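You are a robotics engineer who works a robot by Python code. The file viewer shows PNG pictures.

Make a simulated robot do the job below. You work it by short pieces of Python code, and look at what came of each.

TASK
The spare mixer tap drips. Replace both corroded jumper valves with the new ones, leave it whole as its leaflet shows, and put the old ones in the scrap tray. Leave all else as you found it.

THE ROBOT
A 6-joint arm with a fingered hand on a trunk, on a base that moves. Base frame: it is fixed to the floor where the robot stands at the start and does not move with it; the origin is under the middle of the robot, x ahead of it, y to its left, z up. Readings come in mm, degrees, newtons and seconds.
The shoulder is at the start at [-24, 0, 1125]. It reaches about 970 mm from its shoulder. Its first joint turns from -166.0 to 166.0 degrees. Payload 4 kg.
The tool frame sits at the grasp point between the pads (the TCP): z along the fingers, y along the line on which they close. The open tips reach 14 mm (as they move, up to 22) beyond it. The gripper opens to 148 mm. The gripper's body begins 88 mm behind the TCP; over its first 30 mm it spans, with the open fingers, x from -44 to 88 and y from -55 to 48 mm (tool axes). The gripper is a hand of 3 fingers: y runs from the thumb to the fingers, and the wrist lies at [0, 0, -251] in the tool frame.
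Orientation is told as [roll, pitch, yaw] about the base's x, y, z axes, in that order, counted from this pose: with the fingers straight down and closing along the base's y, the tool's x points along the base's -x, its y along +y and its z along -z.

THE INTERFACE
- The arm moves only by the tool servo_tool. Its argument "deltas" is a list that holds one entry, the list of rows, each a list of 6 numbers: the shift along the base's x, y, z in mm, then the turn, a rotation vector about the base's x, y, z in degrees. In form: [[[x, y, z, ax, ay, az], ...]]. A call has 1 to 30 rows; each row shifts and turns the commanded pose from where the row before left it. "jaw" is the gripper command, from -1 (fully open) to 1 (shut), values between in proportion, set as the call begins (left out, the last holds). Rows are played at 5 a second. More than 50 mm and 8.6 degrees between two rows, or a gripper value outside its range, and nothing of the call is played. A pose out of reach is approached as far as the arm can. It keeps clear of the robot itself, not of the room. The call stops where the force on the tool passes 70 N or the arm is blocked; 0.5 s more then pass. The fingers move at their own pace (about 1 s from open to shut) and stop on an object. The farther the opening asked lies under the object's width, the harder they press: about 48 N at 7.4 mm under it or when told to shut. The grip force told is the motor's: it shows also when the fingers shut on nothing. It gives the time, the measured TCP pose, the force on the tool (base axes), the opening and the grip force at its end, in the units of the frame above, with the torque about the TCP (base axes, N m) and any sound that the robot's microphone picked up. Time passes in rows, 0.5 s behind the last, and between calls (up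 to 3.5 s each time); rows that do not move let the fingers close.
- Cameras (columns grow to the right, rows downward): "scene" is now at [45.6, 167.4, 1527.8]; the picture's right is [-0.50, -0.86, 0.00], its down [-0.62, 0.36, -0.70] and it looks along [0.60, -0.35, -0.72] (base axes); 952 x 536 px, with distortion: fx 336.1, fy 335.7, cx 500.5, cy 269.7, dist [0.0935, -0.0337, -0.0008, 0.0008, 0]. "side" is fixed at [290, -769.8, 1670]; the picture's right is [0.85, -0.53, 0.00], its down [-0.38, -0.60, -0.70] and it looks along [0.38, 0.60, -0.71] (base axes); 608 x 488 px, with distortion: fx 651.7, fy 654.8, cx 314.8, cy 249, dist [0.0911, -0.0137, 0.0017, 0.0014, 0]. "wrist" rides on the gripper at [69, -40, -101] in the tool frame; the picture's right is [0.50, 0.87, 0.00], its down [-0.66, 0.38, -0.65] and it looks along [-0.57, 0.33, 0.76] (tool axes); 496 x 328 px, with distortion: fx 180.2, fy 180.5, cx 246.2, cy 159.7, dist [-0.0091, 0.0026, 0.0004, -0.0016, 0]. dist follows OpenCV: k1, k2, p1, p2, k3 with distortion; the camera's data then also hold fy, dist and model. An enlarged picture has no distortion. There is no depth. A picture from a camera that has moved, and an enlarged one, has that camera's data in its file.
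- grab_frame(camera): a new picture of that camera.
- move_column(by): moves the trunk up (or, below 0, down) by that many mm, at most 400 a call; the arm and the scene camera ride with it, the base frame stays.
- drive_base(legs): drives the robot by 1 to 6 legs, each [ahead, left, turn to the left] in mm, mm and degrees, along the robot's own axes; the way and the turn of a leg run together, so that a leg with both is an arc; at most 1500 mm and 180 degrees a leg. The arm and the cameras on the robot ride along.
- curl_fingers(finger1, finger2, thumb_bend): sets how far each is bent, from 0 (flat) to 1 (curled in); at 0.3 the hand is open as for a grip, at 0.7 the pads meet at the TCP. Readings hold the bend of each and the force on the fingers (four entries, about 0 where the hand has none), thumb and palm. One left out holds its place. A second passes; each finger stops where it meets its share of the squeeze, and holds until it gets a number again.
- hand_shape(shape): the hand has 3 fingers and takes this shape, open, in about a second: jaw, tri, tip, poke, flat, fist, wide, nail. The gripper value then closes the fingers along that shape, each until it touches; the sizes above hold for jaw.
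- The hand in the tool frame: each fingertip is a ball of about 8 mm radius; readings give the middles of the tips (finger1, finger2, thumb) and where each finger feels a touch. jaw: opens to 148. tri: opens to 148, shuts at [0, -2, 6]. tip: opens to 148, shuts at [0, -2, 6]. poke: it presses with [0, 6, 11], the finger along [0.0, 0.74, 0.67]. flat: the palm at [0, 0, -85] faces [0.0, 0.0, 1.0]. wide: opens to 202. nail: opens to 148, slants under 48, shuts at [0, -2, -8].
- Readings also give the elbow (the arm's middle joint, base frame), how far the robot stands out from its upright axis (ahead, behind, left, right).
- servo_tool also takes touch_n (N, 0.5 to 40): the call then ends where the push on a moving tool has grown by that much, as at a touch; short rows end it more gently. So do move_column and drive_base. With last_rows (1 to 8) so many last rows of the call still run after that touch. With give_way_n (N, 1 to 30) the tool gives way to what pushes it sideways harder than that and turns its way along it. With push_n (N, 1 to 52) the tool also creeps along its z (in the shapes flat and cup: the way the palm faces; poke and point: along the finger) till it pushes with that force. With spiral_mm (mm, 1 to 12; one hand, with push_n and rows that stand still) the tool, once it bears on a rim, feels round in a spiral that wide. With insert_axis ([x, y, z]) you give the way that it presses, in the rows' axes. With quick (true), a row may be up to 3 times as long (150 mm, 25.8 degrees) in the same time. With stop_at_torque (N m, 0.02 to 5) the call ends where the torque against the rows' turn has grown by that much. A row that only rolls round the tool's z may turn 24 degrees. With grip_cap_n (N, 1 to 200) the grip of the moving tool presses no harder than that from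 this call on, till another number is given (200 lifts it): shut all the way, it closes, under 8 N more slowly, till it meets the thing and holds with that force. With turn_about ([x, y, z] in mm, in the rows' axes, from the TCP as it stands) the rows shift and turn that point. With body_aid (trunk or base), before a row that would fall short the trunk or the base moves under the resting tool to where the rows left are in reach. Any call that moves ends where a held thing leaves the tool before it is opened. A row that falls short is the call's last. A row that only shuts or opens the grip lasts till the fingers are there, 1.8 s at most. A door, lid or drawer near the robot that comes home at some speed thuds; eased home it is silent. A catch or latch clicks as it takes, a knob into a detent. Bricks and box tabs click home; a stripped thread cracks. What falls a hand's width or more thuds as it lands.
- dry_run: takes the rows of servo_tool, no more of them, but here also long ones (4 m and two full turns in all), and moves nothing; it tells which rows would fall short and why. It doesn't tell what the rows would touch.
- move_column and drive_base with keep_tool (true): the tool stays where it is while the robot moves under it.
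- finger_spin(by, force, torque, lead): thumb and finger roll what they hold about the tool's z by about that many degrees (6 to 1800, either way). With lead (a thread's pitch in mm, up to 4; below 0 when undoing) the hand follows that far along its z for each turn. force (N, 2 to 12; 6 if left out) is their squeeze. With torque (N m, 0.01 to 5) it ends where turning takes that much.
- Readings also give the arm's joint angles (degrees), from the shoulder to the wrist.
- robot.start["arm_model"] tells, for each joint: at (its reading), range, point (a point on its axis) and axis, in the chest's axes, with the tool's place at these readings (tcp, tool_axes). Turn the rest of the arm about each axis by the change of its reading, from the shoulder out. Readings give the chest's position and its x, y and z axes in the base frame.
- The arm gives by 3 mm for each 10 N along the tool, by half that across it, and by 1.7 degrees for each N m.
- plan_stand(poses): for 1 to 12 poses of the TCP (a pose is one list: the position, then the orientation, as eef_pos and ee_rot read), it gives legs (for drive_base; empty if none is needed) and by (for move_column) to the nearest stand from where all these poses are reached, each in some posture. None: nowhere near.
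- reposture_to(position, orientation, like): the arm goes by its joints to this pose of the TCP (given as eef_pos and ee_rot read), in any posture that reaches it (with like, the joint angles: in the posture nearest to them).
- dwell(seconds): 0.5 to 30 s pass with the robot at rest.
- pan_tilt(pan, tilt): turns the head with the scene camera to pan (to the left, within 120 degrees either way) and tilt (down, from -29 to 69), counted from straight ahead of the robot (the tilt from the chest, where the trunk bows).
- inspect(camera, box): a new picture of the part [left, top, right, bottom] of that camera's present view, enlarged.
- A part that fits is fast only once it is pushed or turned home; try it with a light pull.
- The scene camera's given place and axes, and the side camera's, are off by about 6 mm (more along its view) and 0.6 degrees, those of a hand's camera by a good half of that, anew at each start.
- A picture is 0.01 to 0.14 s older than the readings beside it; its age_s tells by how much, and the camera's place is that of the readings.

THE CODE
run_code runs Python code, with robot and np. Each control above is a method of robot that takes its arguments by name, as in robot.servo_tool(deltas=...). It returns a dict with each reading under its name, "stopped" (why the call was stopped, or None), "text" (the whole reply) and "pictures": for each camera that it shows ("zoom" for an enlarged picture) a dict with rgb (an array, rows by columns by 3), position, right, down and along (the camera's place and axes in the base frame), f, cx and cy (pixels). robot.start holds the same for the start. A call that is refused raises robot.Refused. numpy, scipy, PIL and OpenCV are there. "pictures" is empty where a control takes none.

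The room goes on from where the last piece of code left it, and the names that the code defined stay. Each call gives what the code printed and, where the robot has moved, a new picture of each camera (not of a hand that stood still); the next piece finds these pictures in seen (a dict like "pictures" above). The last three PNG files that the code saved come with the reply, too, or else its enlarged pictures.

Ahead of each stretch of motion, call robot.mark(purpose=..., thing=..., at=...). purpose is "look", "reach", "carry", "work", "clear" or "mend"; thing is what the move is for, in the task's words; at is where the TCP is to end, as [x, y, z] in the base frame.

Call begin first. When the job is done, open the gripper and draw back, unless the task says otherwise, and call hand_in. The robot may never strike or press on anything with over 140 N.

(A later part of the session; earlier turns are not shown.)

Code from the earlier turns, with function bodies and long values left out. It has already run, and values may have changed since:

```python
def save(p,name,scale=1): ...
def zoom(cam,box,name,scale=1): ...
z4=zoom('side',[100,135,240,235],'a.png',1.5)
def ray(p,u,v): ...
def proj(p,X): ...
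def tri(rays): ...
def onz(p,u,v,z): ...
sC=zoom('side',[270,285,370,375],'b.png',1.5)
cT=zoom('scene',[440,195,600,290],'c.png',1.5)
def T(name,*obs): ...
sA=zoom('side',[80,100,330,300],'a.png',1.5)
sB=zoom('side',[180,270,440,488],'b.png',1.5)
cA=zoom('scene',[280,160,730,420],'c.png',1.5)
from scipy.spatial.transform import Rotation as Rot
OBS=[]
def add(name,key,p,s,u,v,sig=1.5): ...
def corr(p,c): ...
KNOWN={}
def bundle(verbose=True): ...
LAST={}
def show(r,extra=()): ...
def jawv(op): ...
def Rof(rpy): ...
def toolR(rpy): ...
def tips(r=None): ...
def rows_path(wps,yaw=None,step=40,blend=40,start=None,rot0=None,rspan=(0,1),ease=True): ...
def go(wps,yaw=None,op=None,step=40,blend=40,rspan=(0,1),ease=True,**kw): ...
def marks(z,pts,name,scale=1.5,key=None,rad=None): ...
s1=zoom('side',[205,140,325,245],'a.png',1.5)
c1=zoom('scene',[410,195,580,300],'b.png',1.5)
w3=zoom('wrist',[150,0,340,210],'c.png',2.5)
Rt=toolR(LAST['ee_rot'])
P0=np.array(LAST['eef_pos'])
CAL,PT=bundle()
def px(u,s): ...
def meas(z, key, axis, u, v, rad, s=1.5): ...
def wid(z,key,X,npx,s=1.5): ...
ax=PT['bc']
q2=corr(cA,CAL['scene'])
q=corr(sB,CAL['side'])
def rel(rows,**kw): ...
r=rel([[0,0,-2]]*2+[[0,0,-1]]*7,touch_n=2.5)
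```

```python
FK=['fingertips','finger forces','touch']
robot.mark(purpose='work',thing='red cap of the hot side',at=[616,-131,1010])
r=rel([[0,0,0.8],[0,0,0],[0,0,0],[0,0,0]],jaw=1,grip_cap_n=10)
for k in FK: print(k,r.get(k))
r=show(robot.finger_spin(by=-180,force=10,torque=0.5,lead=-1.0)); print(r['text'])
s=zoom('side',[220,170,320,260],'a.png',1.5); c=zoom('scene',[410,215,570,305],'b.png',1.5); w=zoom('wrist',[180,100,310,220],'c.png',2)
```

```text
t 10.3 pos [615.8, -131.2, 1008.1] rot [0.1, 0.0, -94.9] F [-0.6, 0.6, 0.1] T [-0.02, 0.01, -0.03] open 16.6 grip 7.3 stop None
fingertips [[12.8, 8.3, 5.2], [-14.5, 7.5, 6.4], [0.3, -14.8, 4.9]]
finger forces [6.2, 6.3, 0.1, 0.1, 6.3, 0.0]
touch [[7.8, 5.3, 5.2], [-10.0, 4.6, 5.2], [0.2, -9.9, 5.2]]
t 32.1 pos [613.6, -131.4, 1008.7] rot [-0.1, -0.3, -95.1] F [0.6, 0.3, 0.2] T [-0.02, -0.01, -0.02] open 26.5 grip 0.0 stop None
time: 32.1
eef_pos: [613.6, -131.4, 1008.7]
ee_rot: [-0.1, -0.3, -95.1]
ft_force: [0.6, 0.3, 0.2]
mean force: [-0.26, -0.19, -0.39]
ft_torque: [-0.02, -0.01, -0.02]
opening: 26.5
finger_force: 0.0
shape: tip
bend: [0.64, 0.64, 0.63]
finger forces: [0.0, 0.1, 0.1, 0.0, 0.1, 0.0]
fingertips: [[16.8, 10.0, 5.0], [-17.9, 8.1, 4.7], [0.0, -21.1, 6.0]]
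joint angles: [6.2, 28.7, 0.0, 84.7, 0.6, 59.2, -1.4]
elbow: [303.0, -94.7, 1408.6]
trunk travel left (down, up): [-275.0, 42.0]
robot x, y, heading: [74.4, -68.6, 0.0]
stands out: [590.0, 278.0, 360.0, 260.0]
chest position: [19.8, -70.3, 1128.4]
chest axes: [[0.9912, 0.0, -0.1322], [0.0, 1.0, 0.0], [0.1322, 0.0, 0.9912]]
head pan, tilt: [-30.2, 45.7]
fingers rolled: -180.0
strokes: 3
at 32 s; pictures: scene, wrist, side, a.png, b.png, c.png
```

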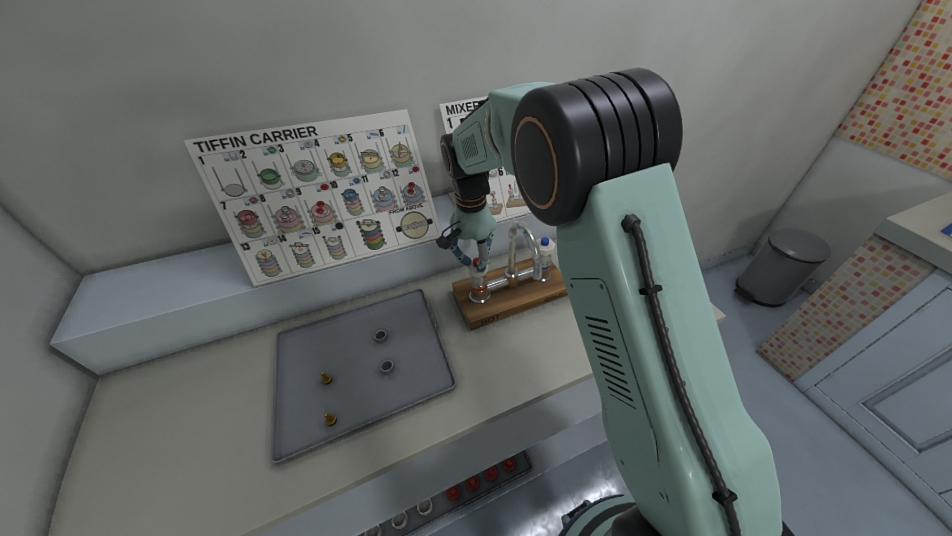

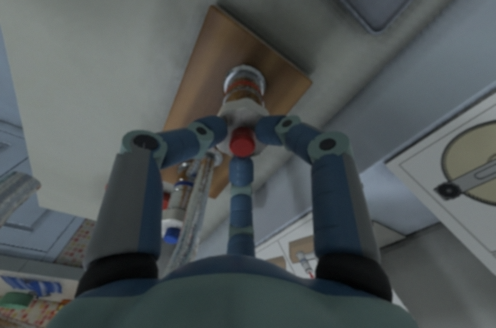

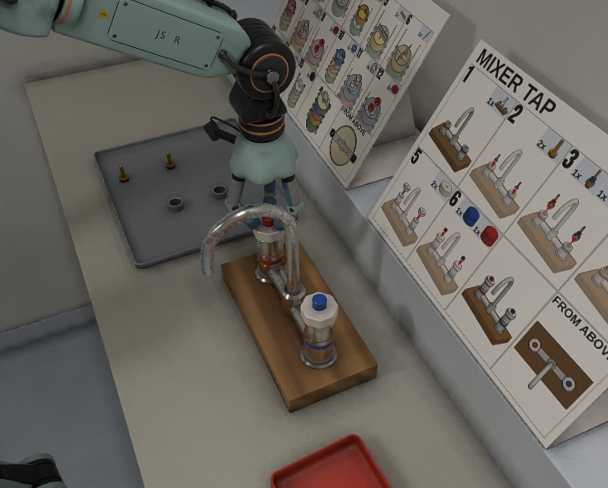

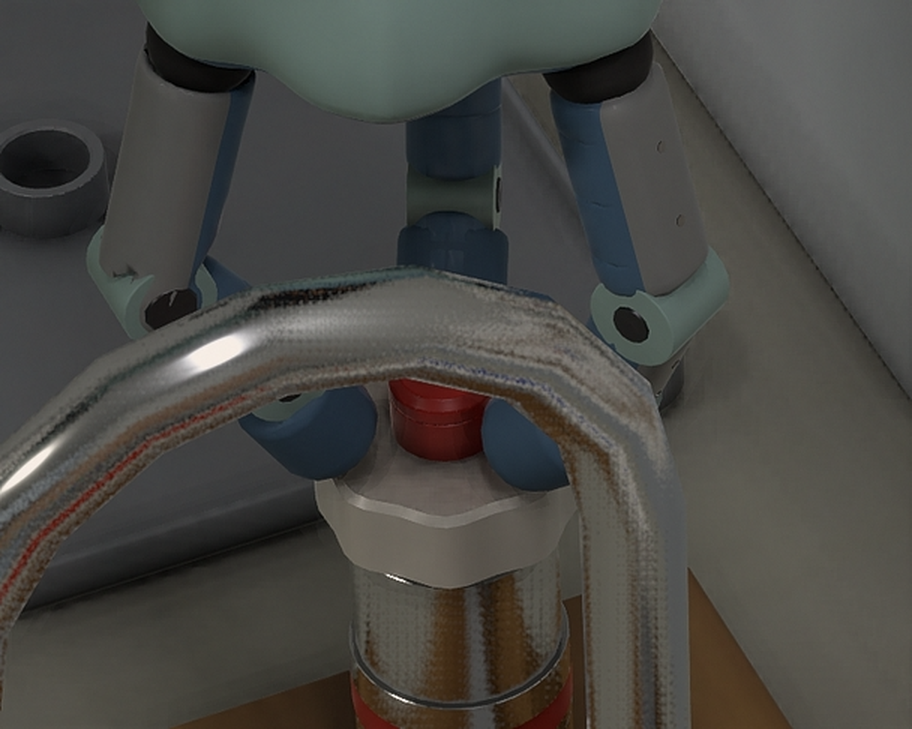

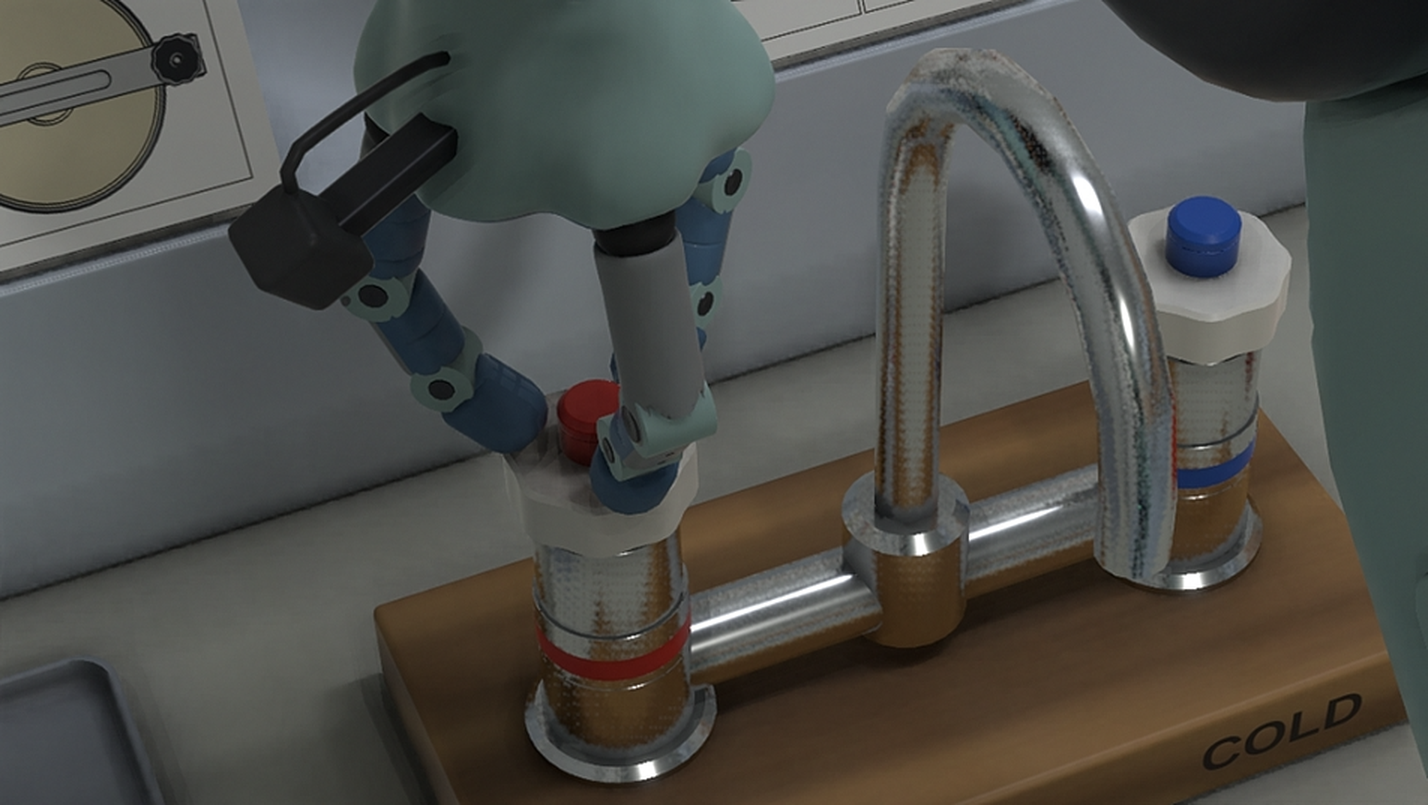

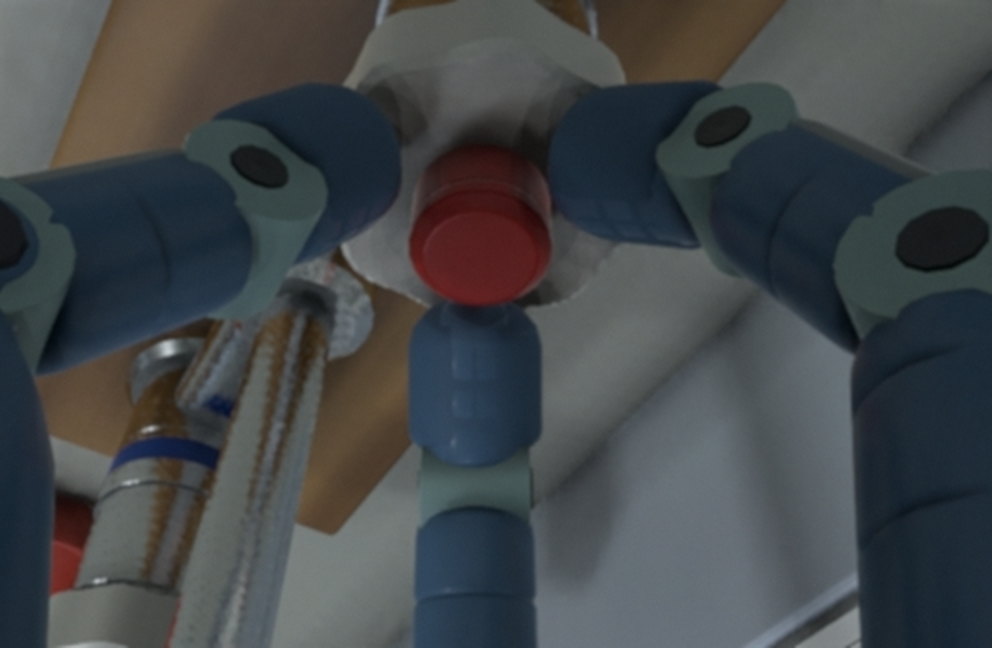

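```python
robot.mark(purpose='work',thing='red cap of the hot side',at=[616,-131,1022])
r=rel([[1.1,0,-0.3],[0,0,0],[0,0,0],[0,0,0]],jaw=1,grip_cap_n=30)
for k in FK+['mean force']: print(k,r.get(k))
r=rel([[0,0,1]]*4,touch_n=20)
print(r['text'])
s=zoom('side',[220,170,320,260],'a.png',1.5); c=zoom('scene',[410,215,570,305],'b.png',1.5); w=zoom('wrist',[180,100,310,220],'c.png',2)
```

```text
t 33.3 pos [614.7, -129.4, 1009.0] rot [-0.2, -0.3, -95.1] F [-1.7, -0.8, 0.3] T [0.0, -0.02, 0.0] open 17.4 grip 21.7 stop None
fingertips [[12.3, 5.9, 5.0], [-13.2, 8.6, 5.3], [-0.2, -15.2, 5.0]]
finger forces [16.1, 16.1, 0.0, 0.0, 18.0, 0.0]
touch [[8.1, 5.1, 5.0], [-8.9, 6.8, 4.7], [0.8, -11.4, 4.3]]
mean force [-0.85, -0.25, 0.34]
t 34.5 pos [615.8, -130.0, 1012.8] rot [-0.1, -0.3, -95.1] F [-1.0, 1.0, -0.7] T [0.0, 0.0, -0.01] open 17.0 grip 29.6 stop None
time: 34.5
eef_pos: [615.8, -130.0, 1012.8]
ee_rot: [-0.1, -0.3, -95.1]
ft_force: [-1.0, 1.0, -0.7]
ft_torque: [0.0, 0.0, -0.01]
opening: 17.0
finger_force: 29.6
shape: tip
bend: [0.68, 0.67, 0.66]
finger forces: [26.3, 26.8, 0.1, 0.0, 26.7, 0.0]
fingertips: [[12.5, 6.0, 3.5], [-13.2, 8.6, 5.3], [-0.1, -14.3, 4.9]]
touch: [[7.9, 5.0, 3.6], [-8.8, 6.7, 5.2], [-0.6, -8.9, 4.8]]
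joint angles: [6.2, 28.6, 0.0, 84.2, 0.6, 59.8, -1.4]
elbow: [299.9, -92.5, 1407.0]
joints allow a turn about the tool's z of: [170.0, -170.0]
trunk travel left (down, up): [-275.0, 42.0]
robot x, y, heading: [74.4, -68.6, 0.0]
stands out: [590.0, 278.0, 360.0, 260.0]
chest position: [19.6, -70.2, 1128.5]
chest axes: [[0.9913, 0.0, -0.1319], [-0.0001, 1.0, -0.0001], [0.1319, 0.0001, 0.9913]]
head pan, tilt: [-30.2, 45.7]
heard: pop
at 35 s; pictures: scene, wrist, side, a.png, b.png, c.png
```

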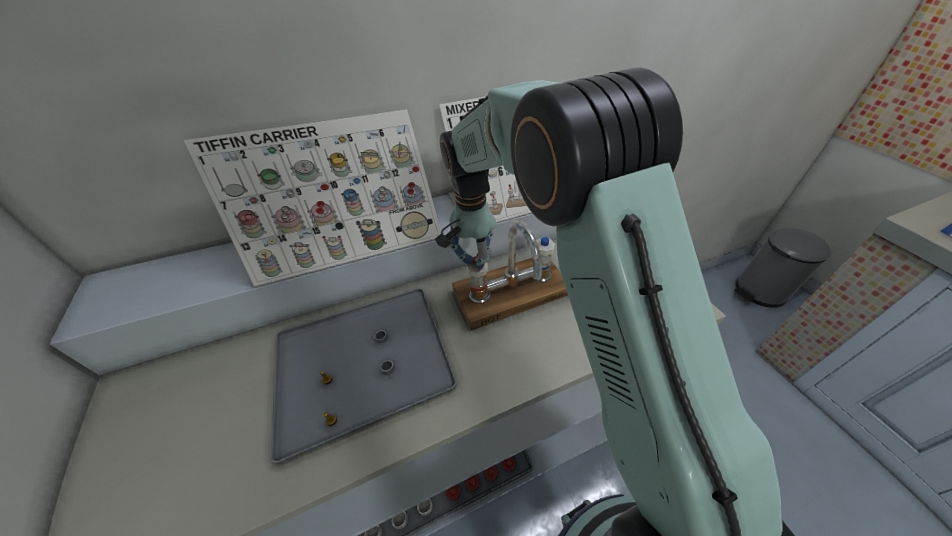

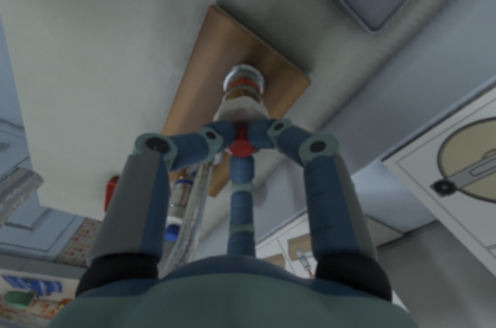

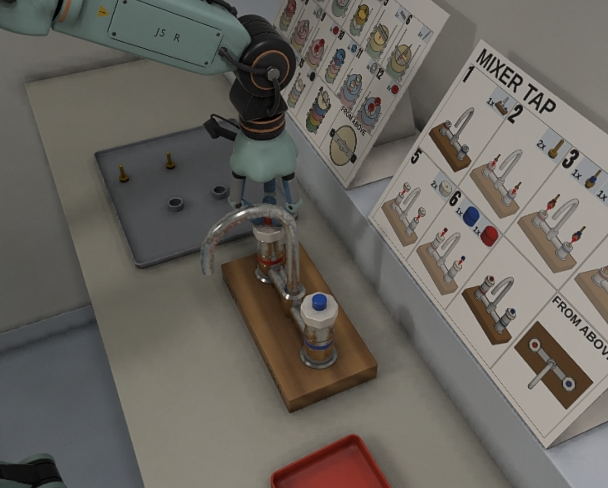

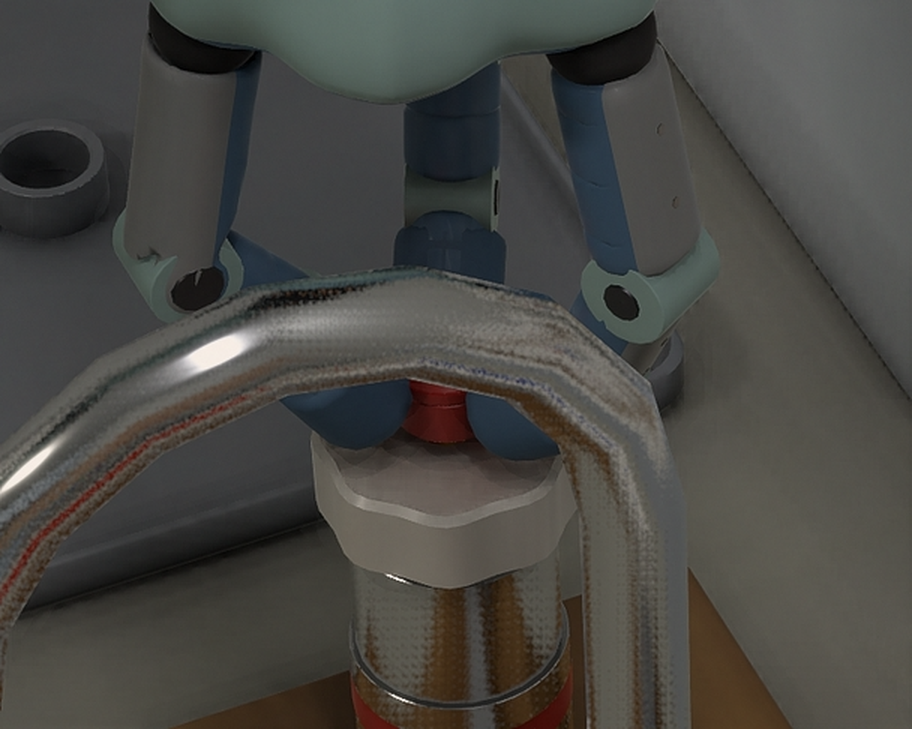

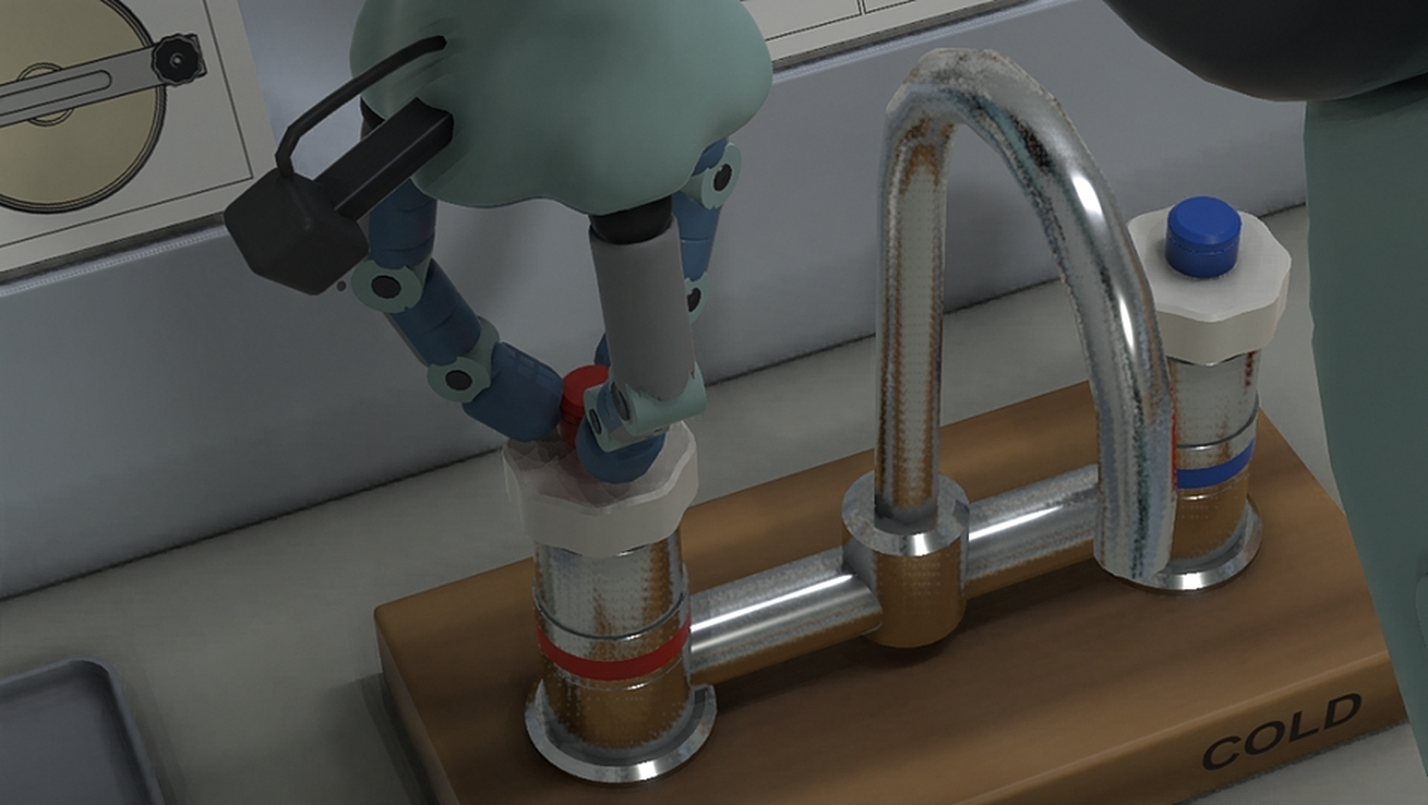

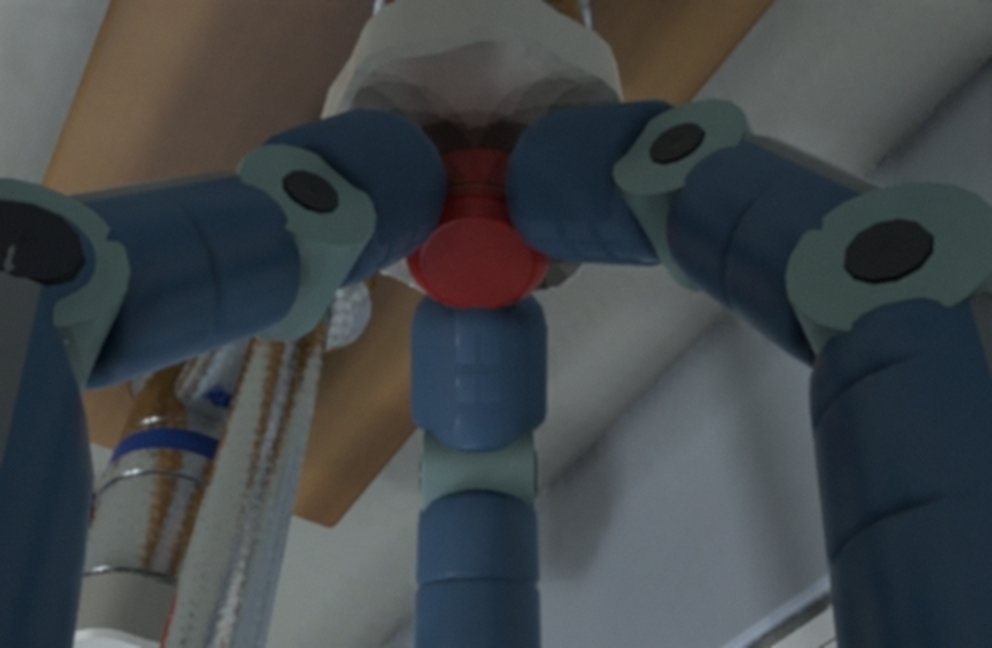

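```python
robot.mark(purpose='carry',thing='red cap of the hot side',at=[505,58,870])
r=go([[615.5,-130.7,1055],[530,20,1010],[505,58,880]],blend=60,step=42)
s=zoom('side',[220,170,320,260],'a.png',1.5); c=zoom('scene',[430,225,560,305],'b.png',1.5); c3=zoom('scene',[370,320,500,410],'c.png',1)
```

```text
t 36.9 pos [504.7, 57.9, 880.0] rot [-0.2, -0.3, -95.0] F [-0.1, -0.4, 0.4] T [0.0, 0.0, -0.02] open 17.0 grip 29.9 stop None
at 37 s; pictures: scene, wrist, side, a.png, b.png, c.png
```

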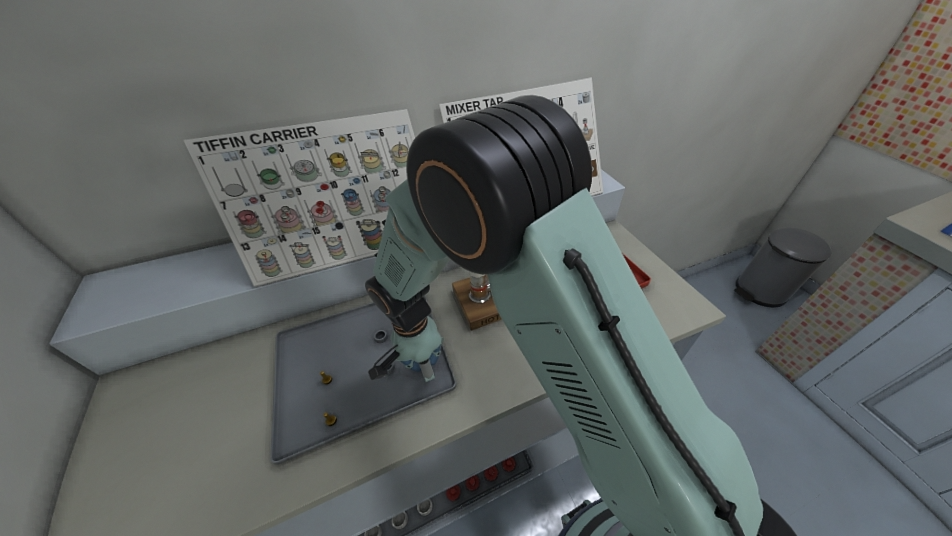

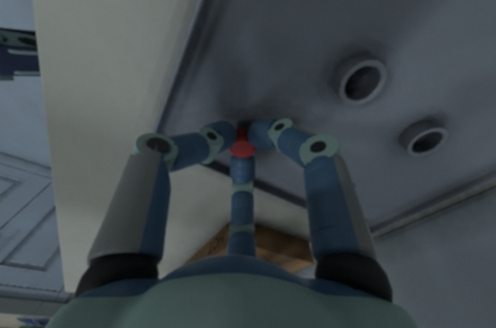

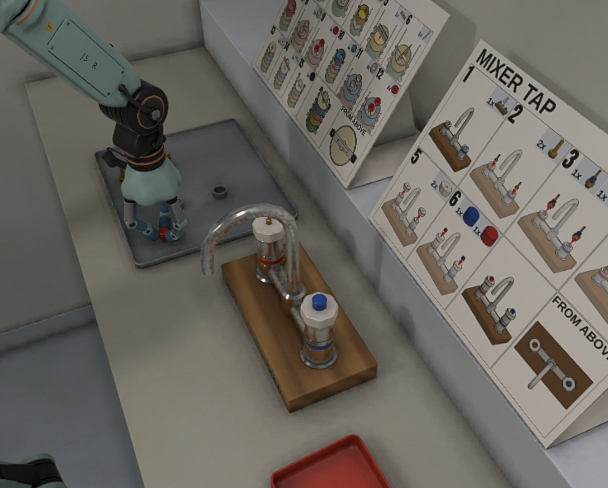

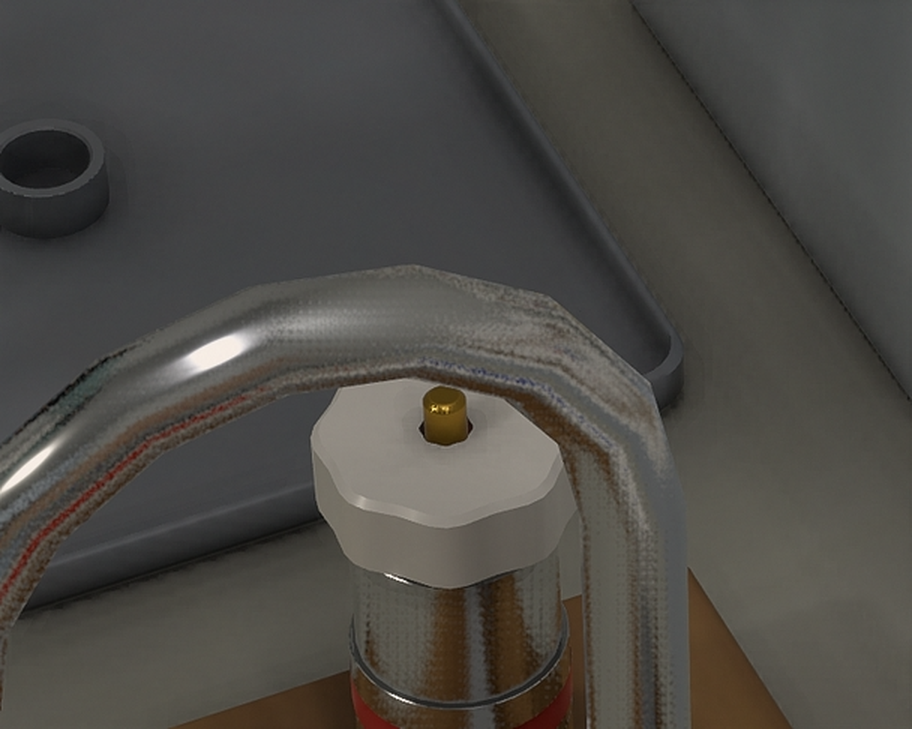

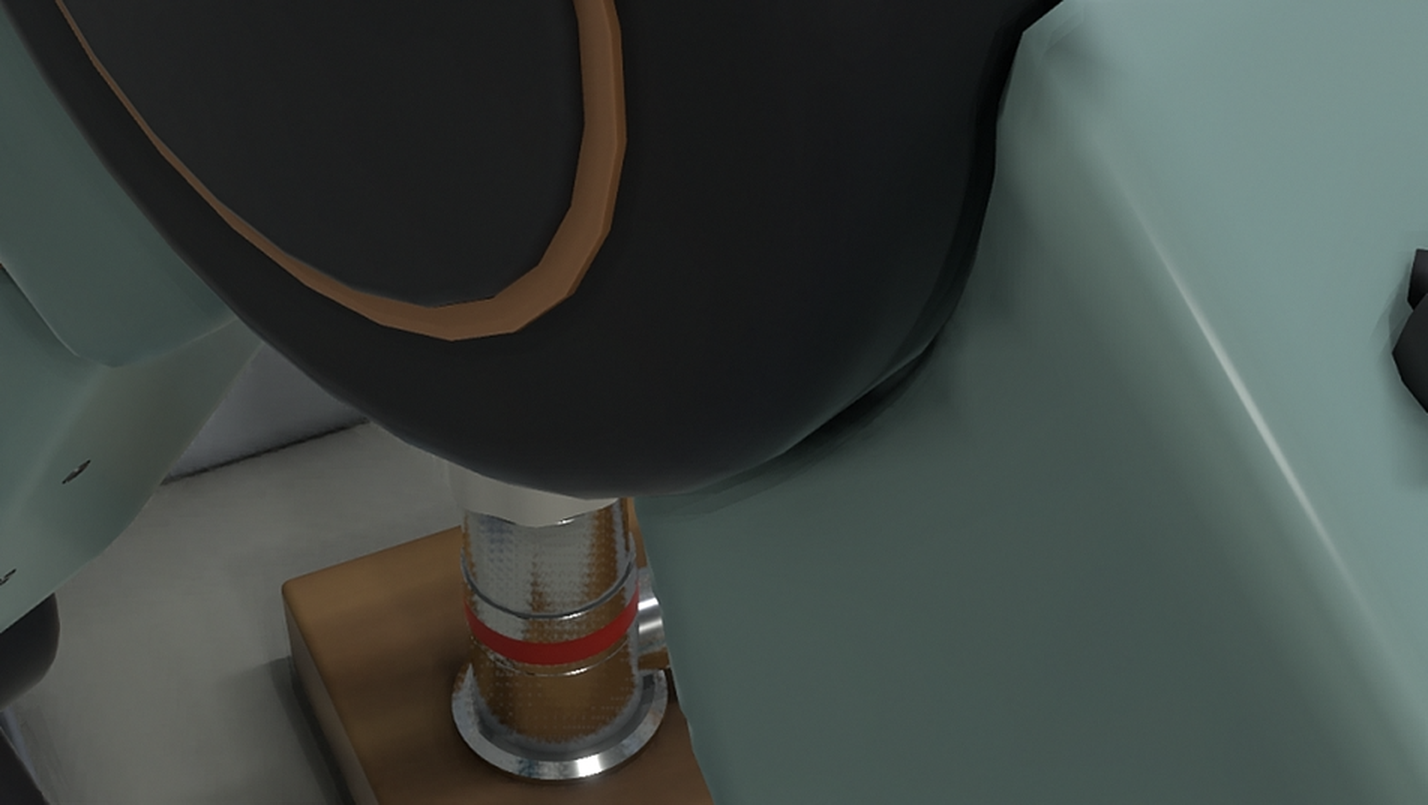

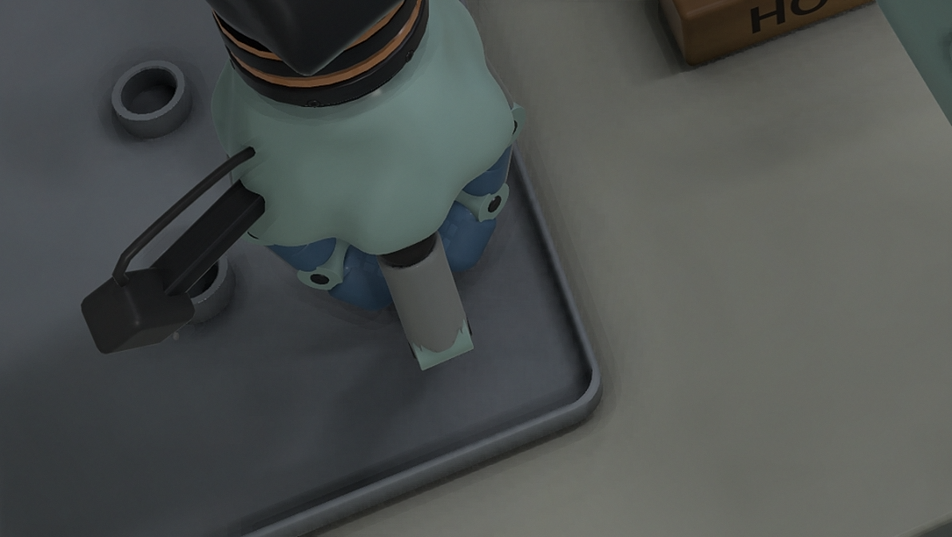

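```python
w4=zoom('wrist',[310,30,470,180],'c.png',2)
r=rel([[0,0,-3],[0,0,-2]]+[[0,0,-1]]*9,touch_n=3)
print(r.get('touch'))
PARK={'capH':np.array(r['eef_pos'])}
s=zoom('side',[115,185,215,270],'a.png',1.5)
```

```text
t 39.7 pos [504.3, 58.7, 868.5] rot [-0.2, -0.3, -95.1] F [0.5, 0.2, 1.5] T [-0.02, -0.01, 0.01] open 17.7 grip 29.8 stop stopped in row 11: the force on the tool changed by as much as was asked; the commanded pose now lies on the row's line, as far along as the tool got
[[7.6, 6.2, 5.4], [-10.2, 7.6, 4.8], [0.1, -8.4, 4.9]]
at 40 s; pictures: scene, wrist, side, c.png, a.png
```

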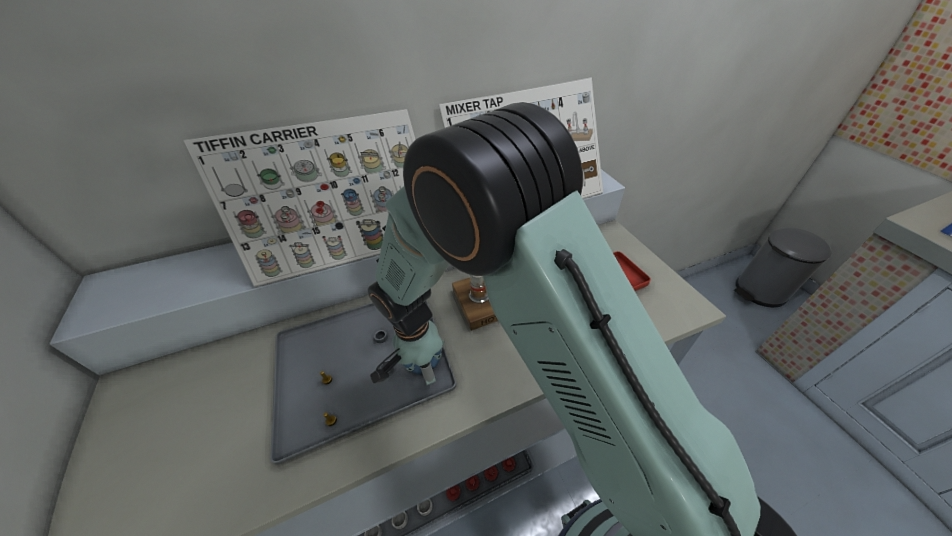

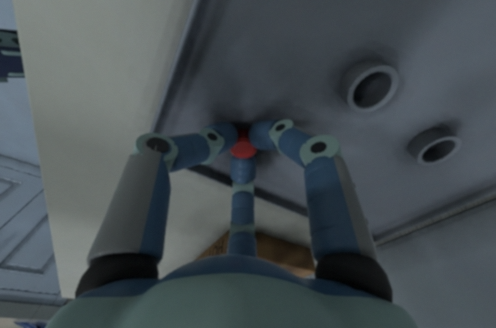

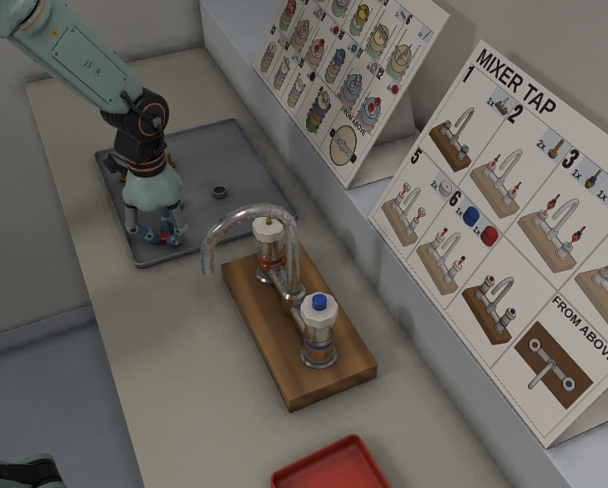

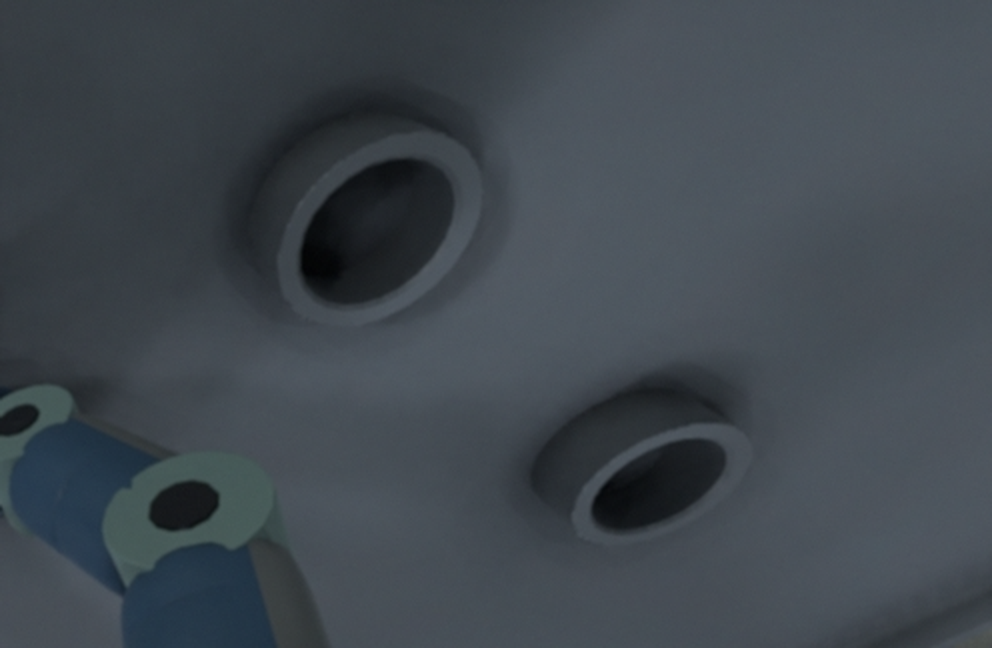

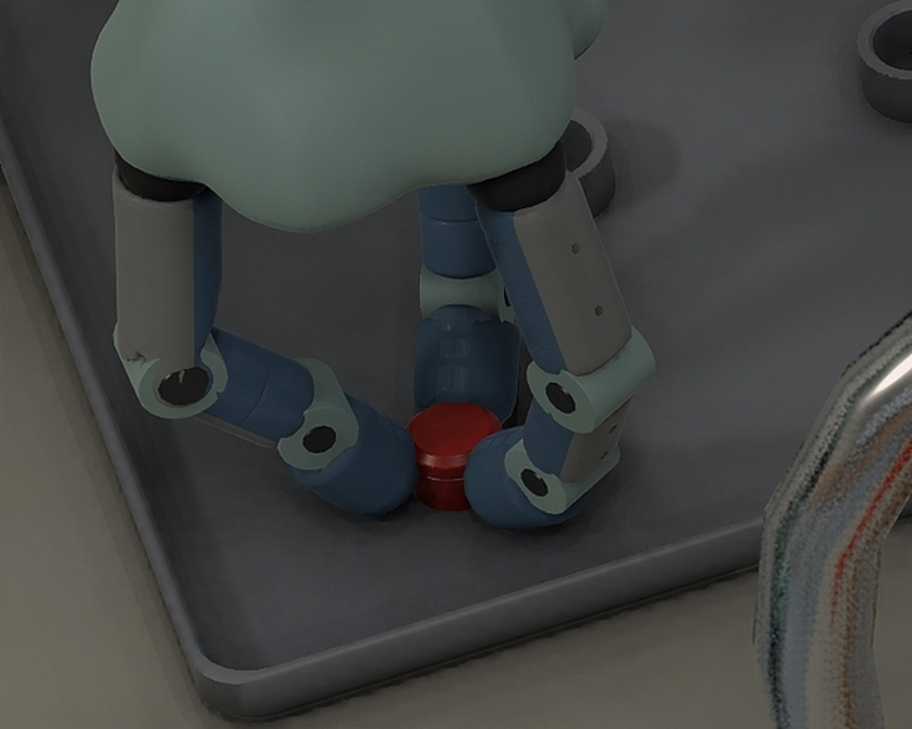

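```python
ST={'est':np.array([504.7,58.2,868.6])}
def sv(rows,**kw):
    rows=np.atleast_2d(np.array(rows,float))
    if rows.shape[1]==3: rows=np.c_[rows,np.zeros((len(rows),3))]
    if 'op' in kw:
        op=kw.pop('op')
        if op is not None: kw['jaw']=jawv(op)
    r=show(robot.servo_tool(deltas=[rows.tolist()],**kw))
    d=rows[:,:3].sum(0); m=np.array(r['eef_pos']); pred=ST['est']+d
    if r['stopped'] or any(k in kw for k in('push_n','give_way_n','spiral_mm')):
        if np.abs(rows[:,:2]).sum()<0.01 and not any(k in kw for k in('give_way_n','spiral_mm')): e=np.r_[pred[:2]+.3*(m[:2]-pred[:2]),m[2]]
        else: e=m
    else: e=pred+.3*(m-pred)
    ST['est']=e; ex=[l for l in r['text'].split('\n') if l.startswith(('heard','mean force','touch'))]
    print('   est',e,ex)
    return r
def go(wps,yaw=None,step=42,blend=50,rspan=(0,1),ease=True,level=True,**kw):
    rows=rows_path(wps,yaw,step,blend,start=ST['est'],rspan=rspan,ease=ease)
    if level:
        w=-Rot.from_euler('xyz',[LAST['ee_rot'][0],LAST['ee_rot'][1],0],degrees=True).as_rotvec(degrees=True)
        w=Rot.from_euler('z',LAST['ee_rot'][2],degrees=True).apply(w)
        if np.linalg.norm(w)>0.25: rows[0,3:5]+=w[:2]
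    return sv(rows,**kw)
HOT=np.array([615.6,-131.0]); 
add('r1','wrist',w4,2,378,231,1.5); add('r2','wrist',w4,2,659,484,1.5)
robot.mark(purpose='clear',thing='red cap of the hot side',at=[505,58,900])
r=sv([[0,0,0.3],[0,0,0.3]],op=32)
s=zoom('side',[115,185,215,270],'c.png',1.5); sCapH=s
robot.mark(purpose='reach',thing='handle of the hot side',at=[616,-131,990])
r=go([[505,58,940],[560,-20,1045],[*HOT,1050],[*HOT,990.5]],op=66,blend=45)
s=zoom('side',[220,170,320,260],'a.png',1.5); w=zoom('wrist',[160,90,330,220],'b.png',2)
```

```text
t 41.1 pos [506.2, 57.0, 868.2] rot [-0.2, -0.3, -95.1] F [0.3, -1.2, 2.8] T [-0.02, -0.02, 0.0] open 32.2 grip 0.0 stop None
   est [505.1  57.8 868.9] ['touch: [[21.0, 9.8, 14.2], [-19.7, 11.9, 15.3], -]']
t 43.8 pos [615.9, -131.1, 991.5] rot [0.1, 0.2, -95.1] F [-0.4, -0.4, -0.5] T [-0.02, -0.05, 0.01] open 66.1 grip 0.1 stop None
   est [ 615.7 -131.   990.8] []
at 44 s; pictures: scene, wrist, side, c.png, a.png, b.png
```

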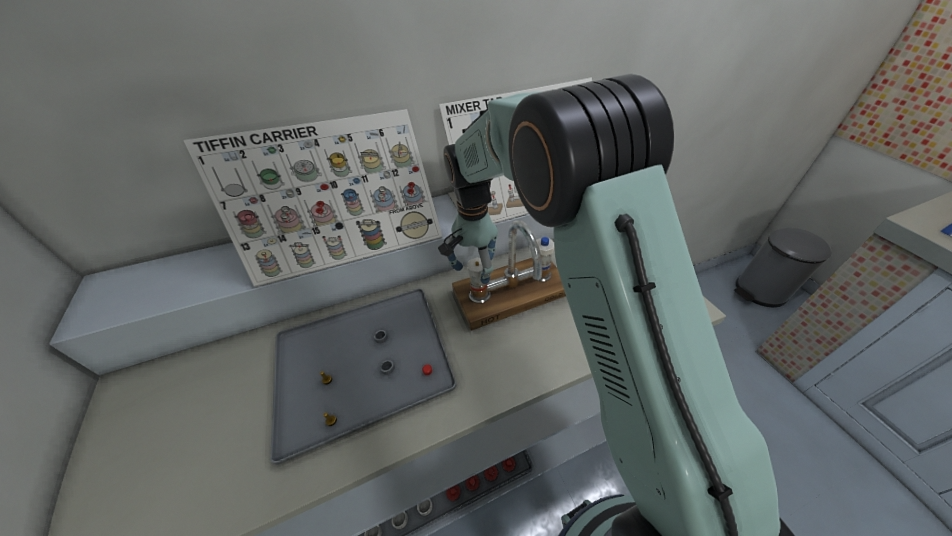

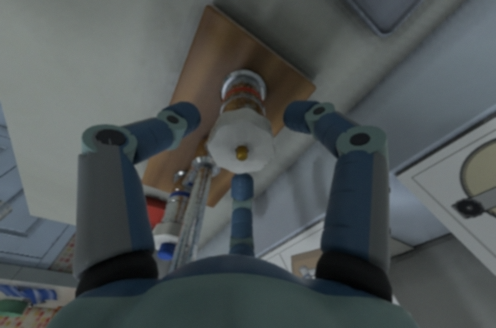

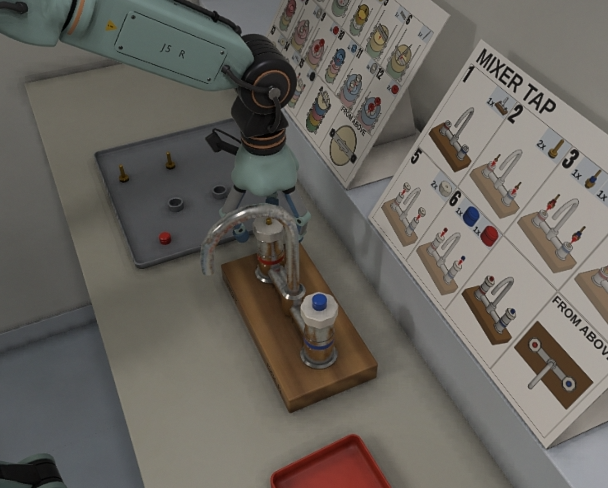

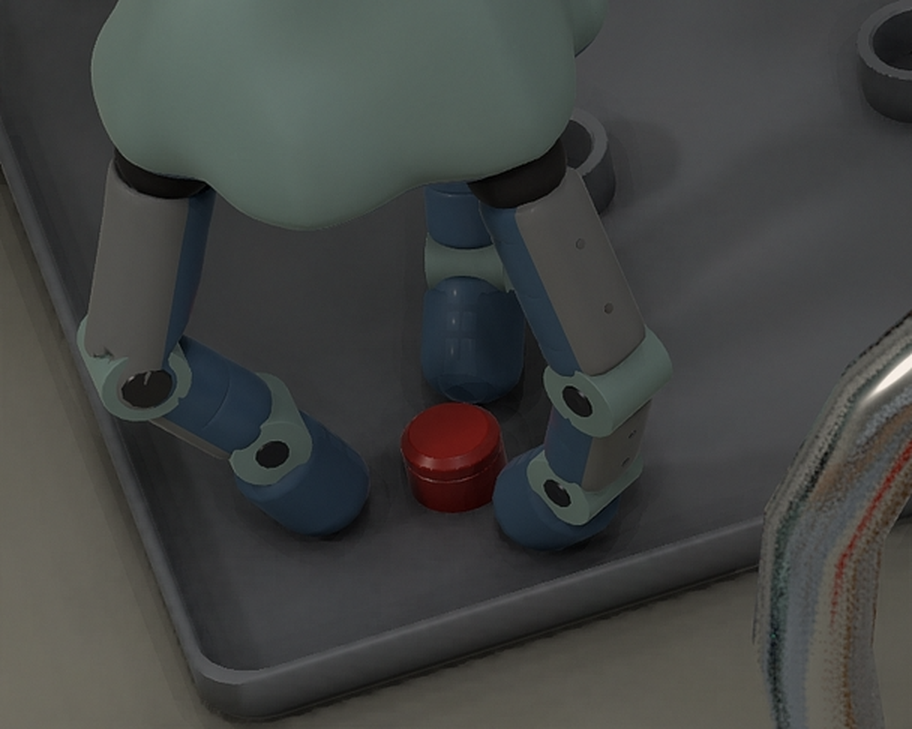

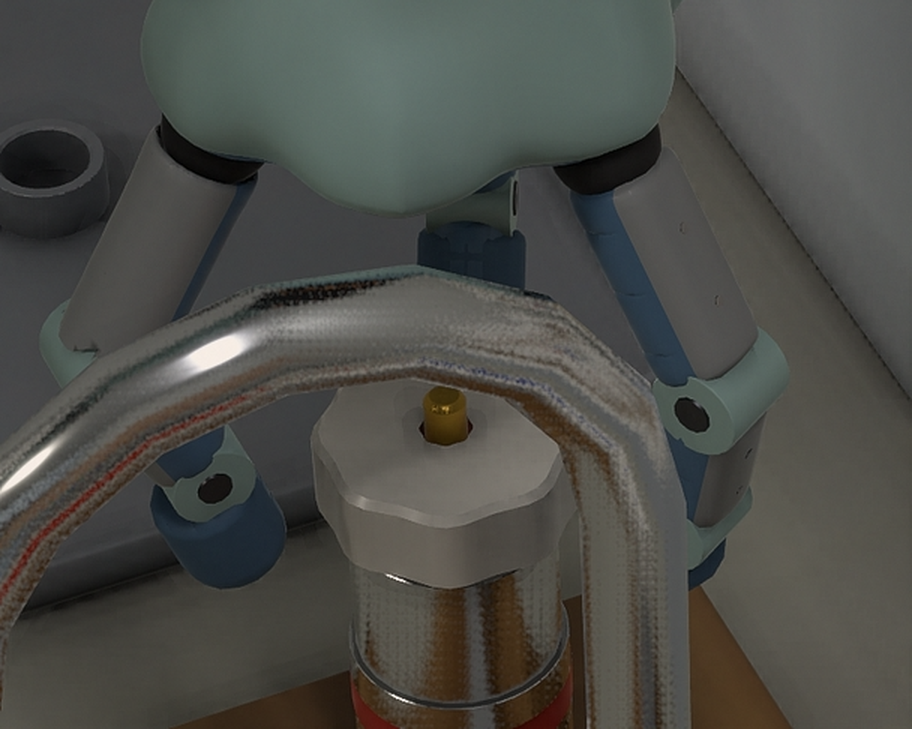

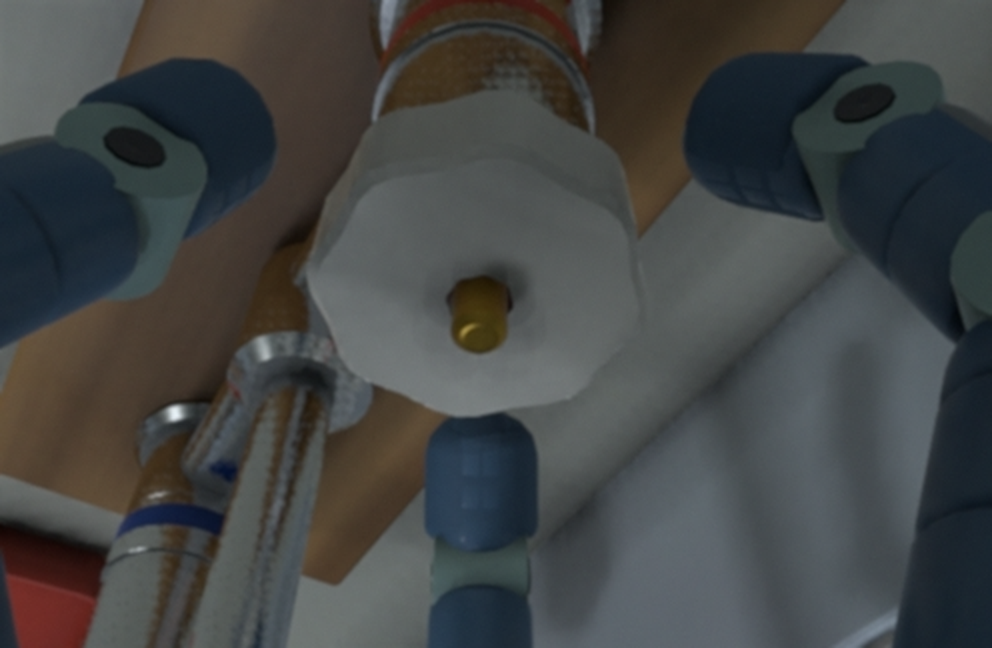

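```python
wSpH=w
robot.mark(purpose='carry',thing='handle of the hot side',at=[590,45,870])
r=sv([[0,0,0]],jaw=1,grip_cap_n=20)
print(r['fingertips'],r['finger forces'])
w=zoom('wrist',[160,90,330,220],'c.png',2); wHandleSeat=w
r=sv([[0,0,1],[0,0,2],[0,0,4]]+[[0,0,5]]*6,touch_n=15)
s=zoom('side',[220,170,320,260],'a.png',1.5); w=zoom('wrist',[160,90,330,220],'b.png',2)
```

```text
t 45.3 pos [615.9, -131.0, 991.6] rot [0.1, 0.2, -95.1] F [-0.3, -0.3, 0.3] T [-0.02, 0.0, -0.01] open 44.6 grip 20.0 stop None
   est [ 615.8 -131.   991. ] ['mean force: [-0.17, 0.03, 0.15]', 'touch: [[19.3, 13.0, 4.7], [-22.3, 11.6, 5.0], [1.1, -23.3, 5.1]]']
[[25.2, 15.9, 4.8], [-26.1, 14.8, 5.3], [0.3, -29.0, 5.5]] [17.1, 18.0, 0.1, 0.1, 18.0, 0.1]
t 47.5 pos [615.1, -131.2, 1026.7] rot [0.1, 0.2, -95.1] F [-0.1, 0.9, -1.0] T [0.03, 0.0, -0.03] open 44.6 grip 19.5 stop None
   est [ 615.6 -131.1 1027.6] ['touch: [[20.5, 13.6, 4.7], [-22.4, 11.9, 3.9], [1.2, -22.9, 5.4]]']
at 47 s; pictures: scene, wrist, side, c.png, a.png, b.png
```

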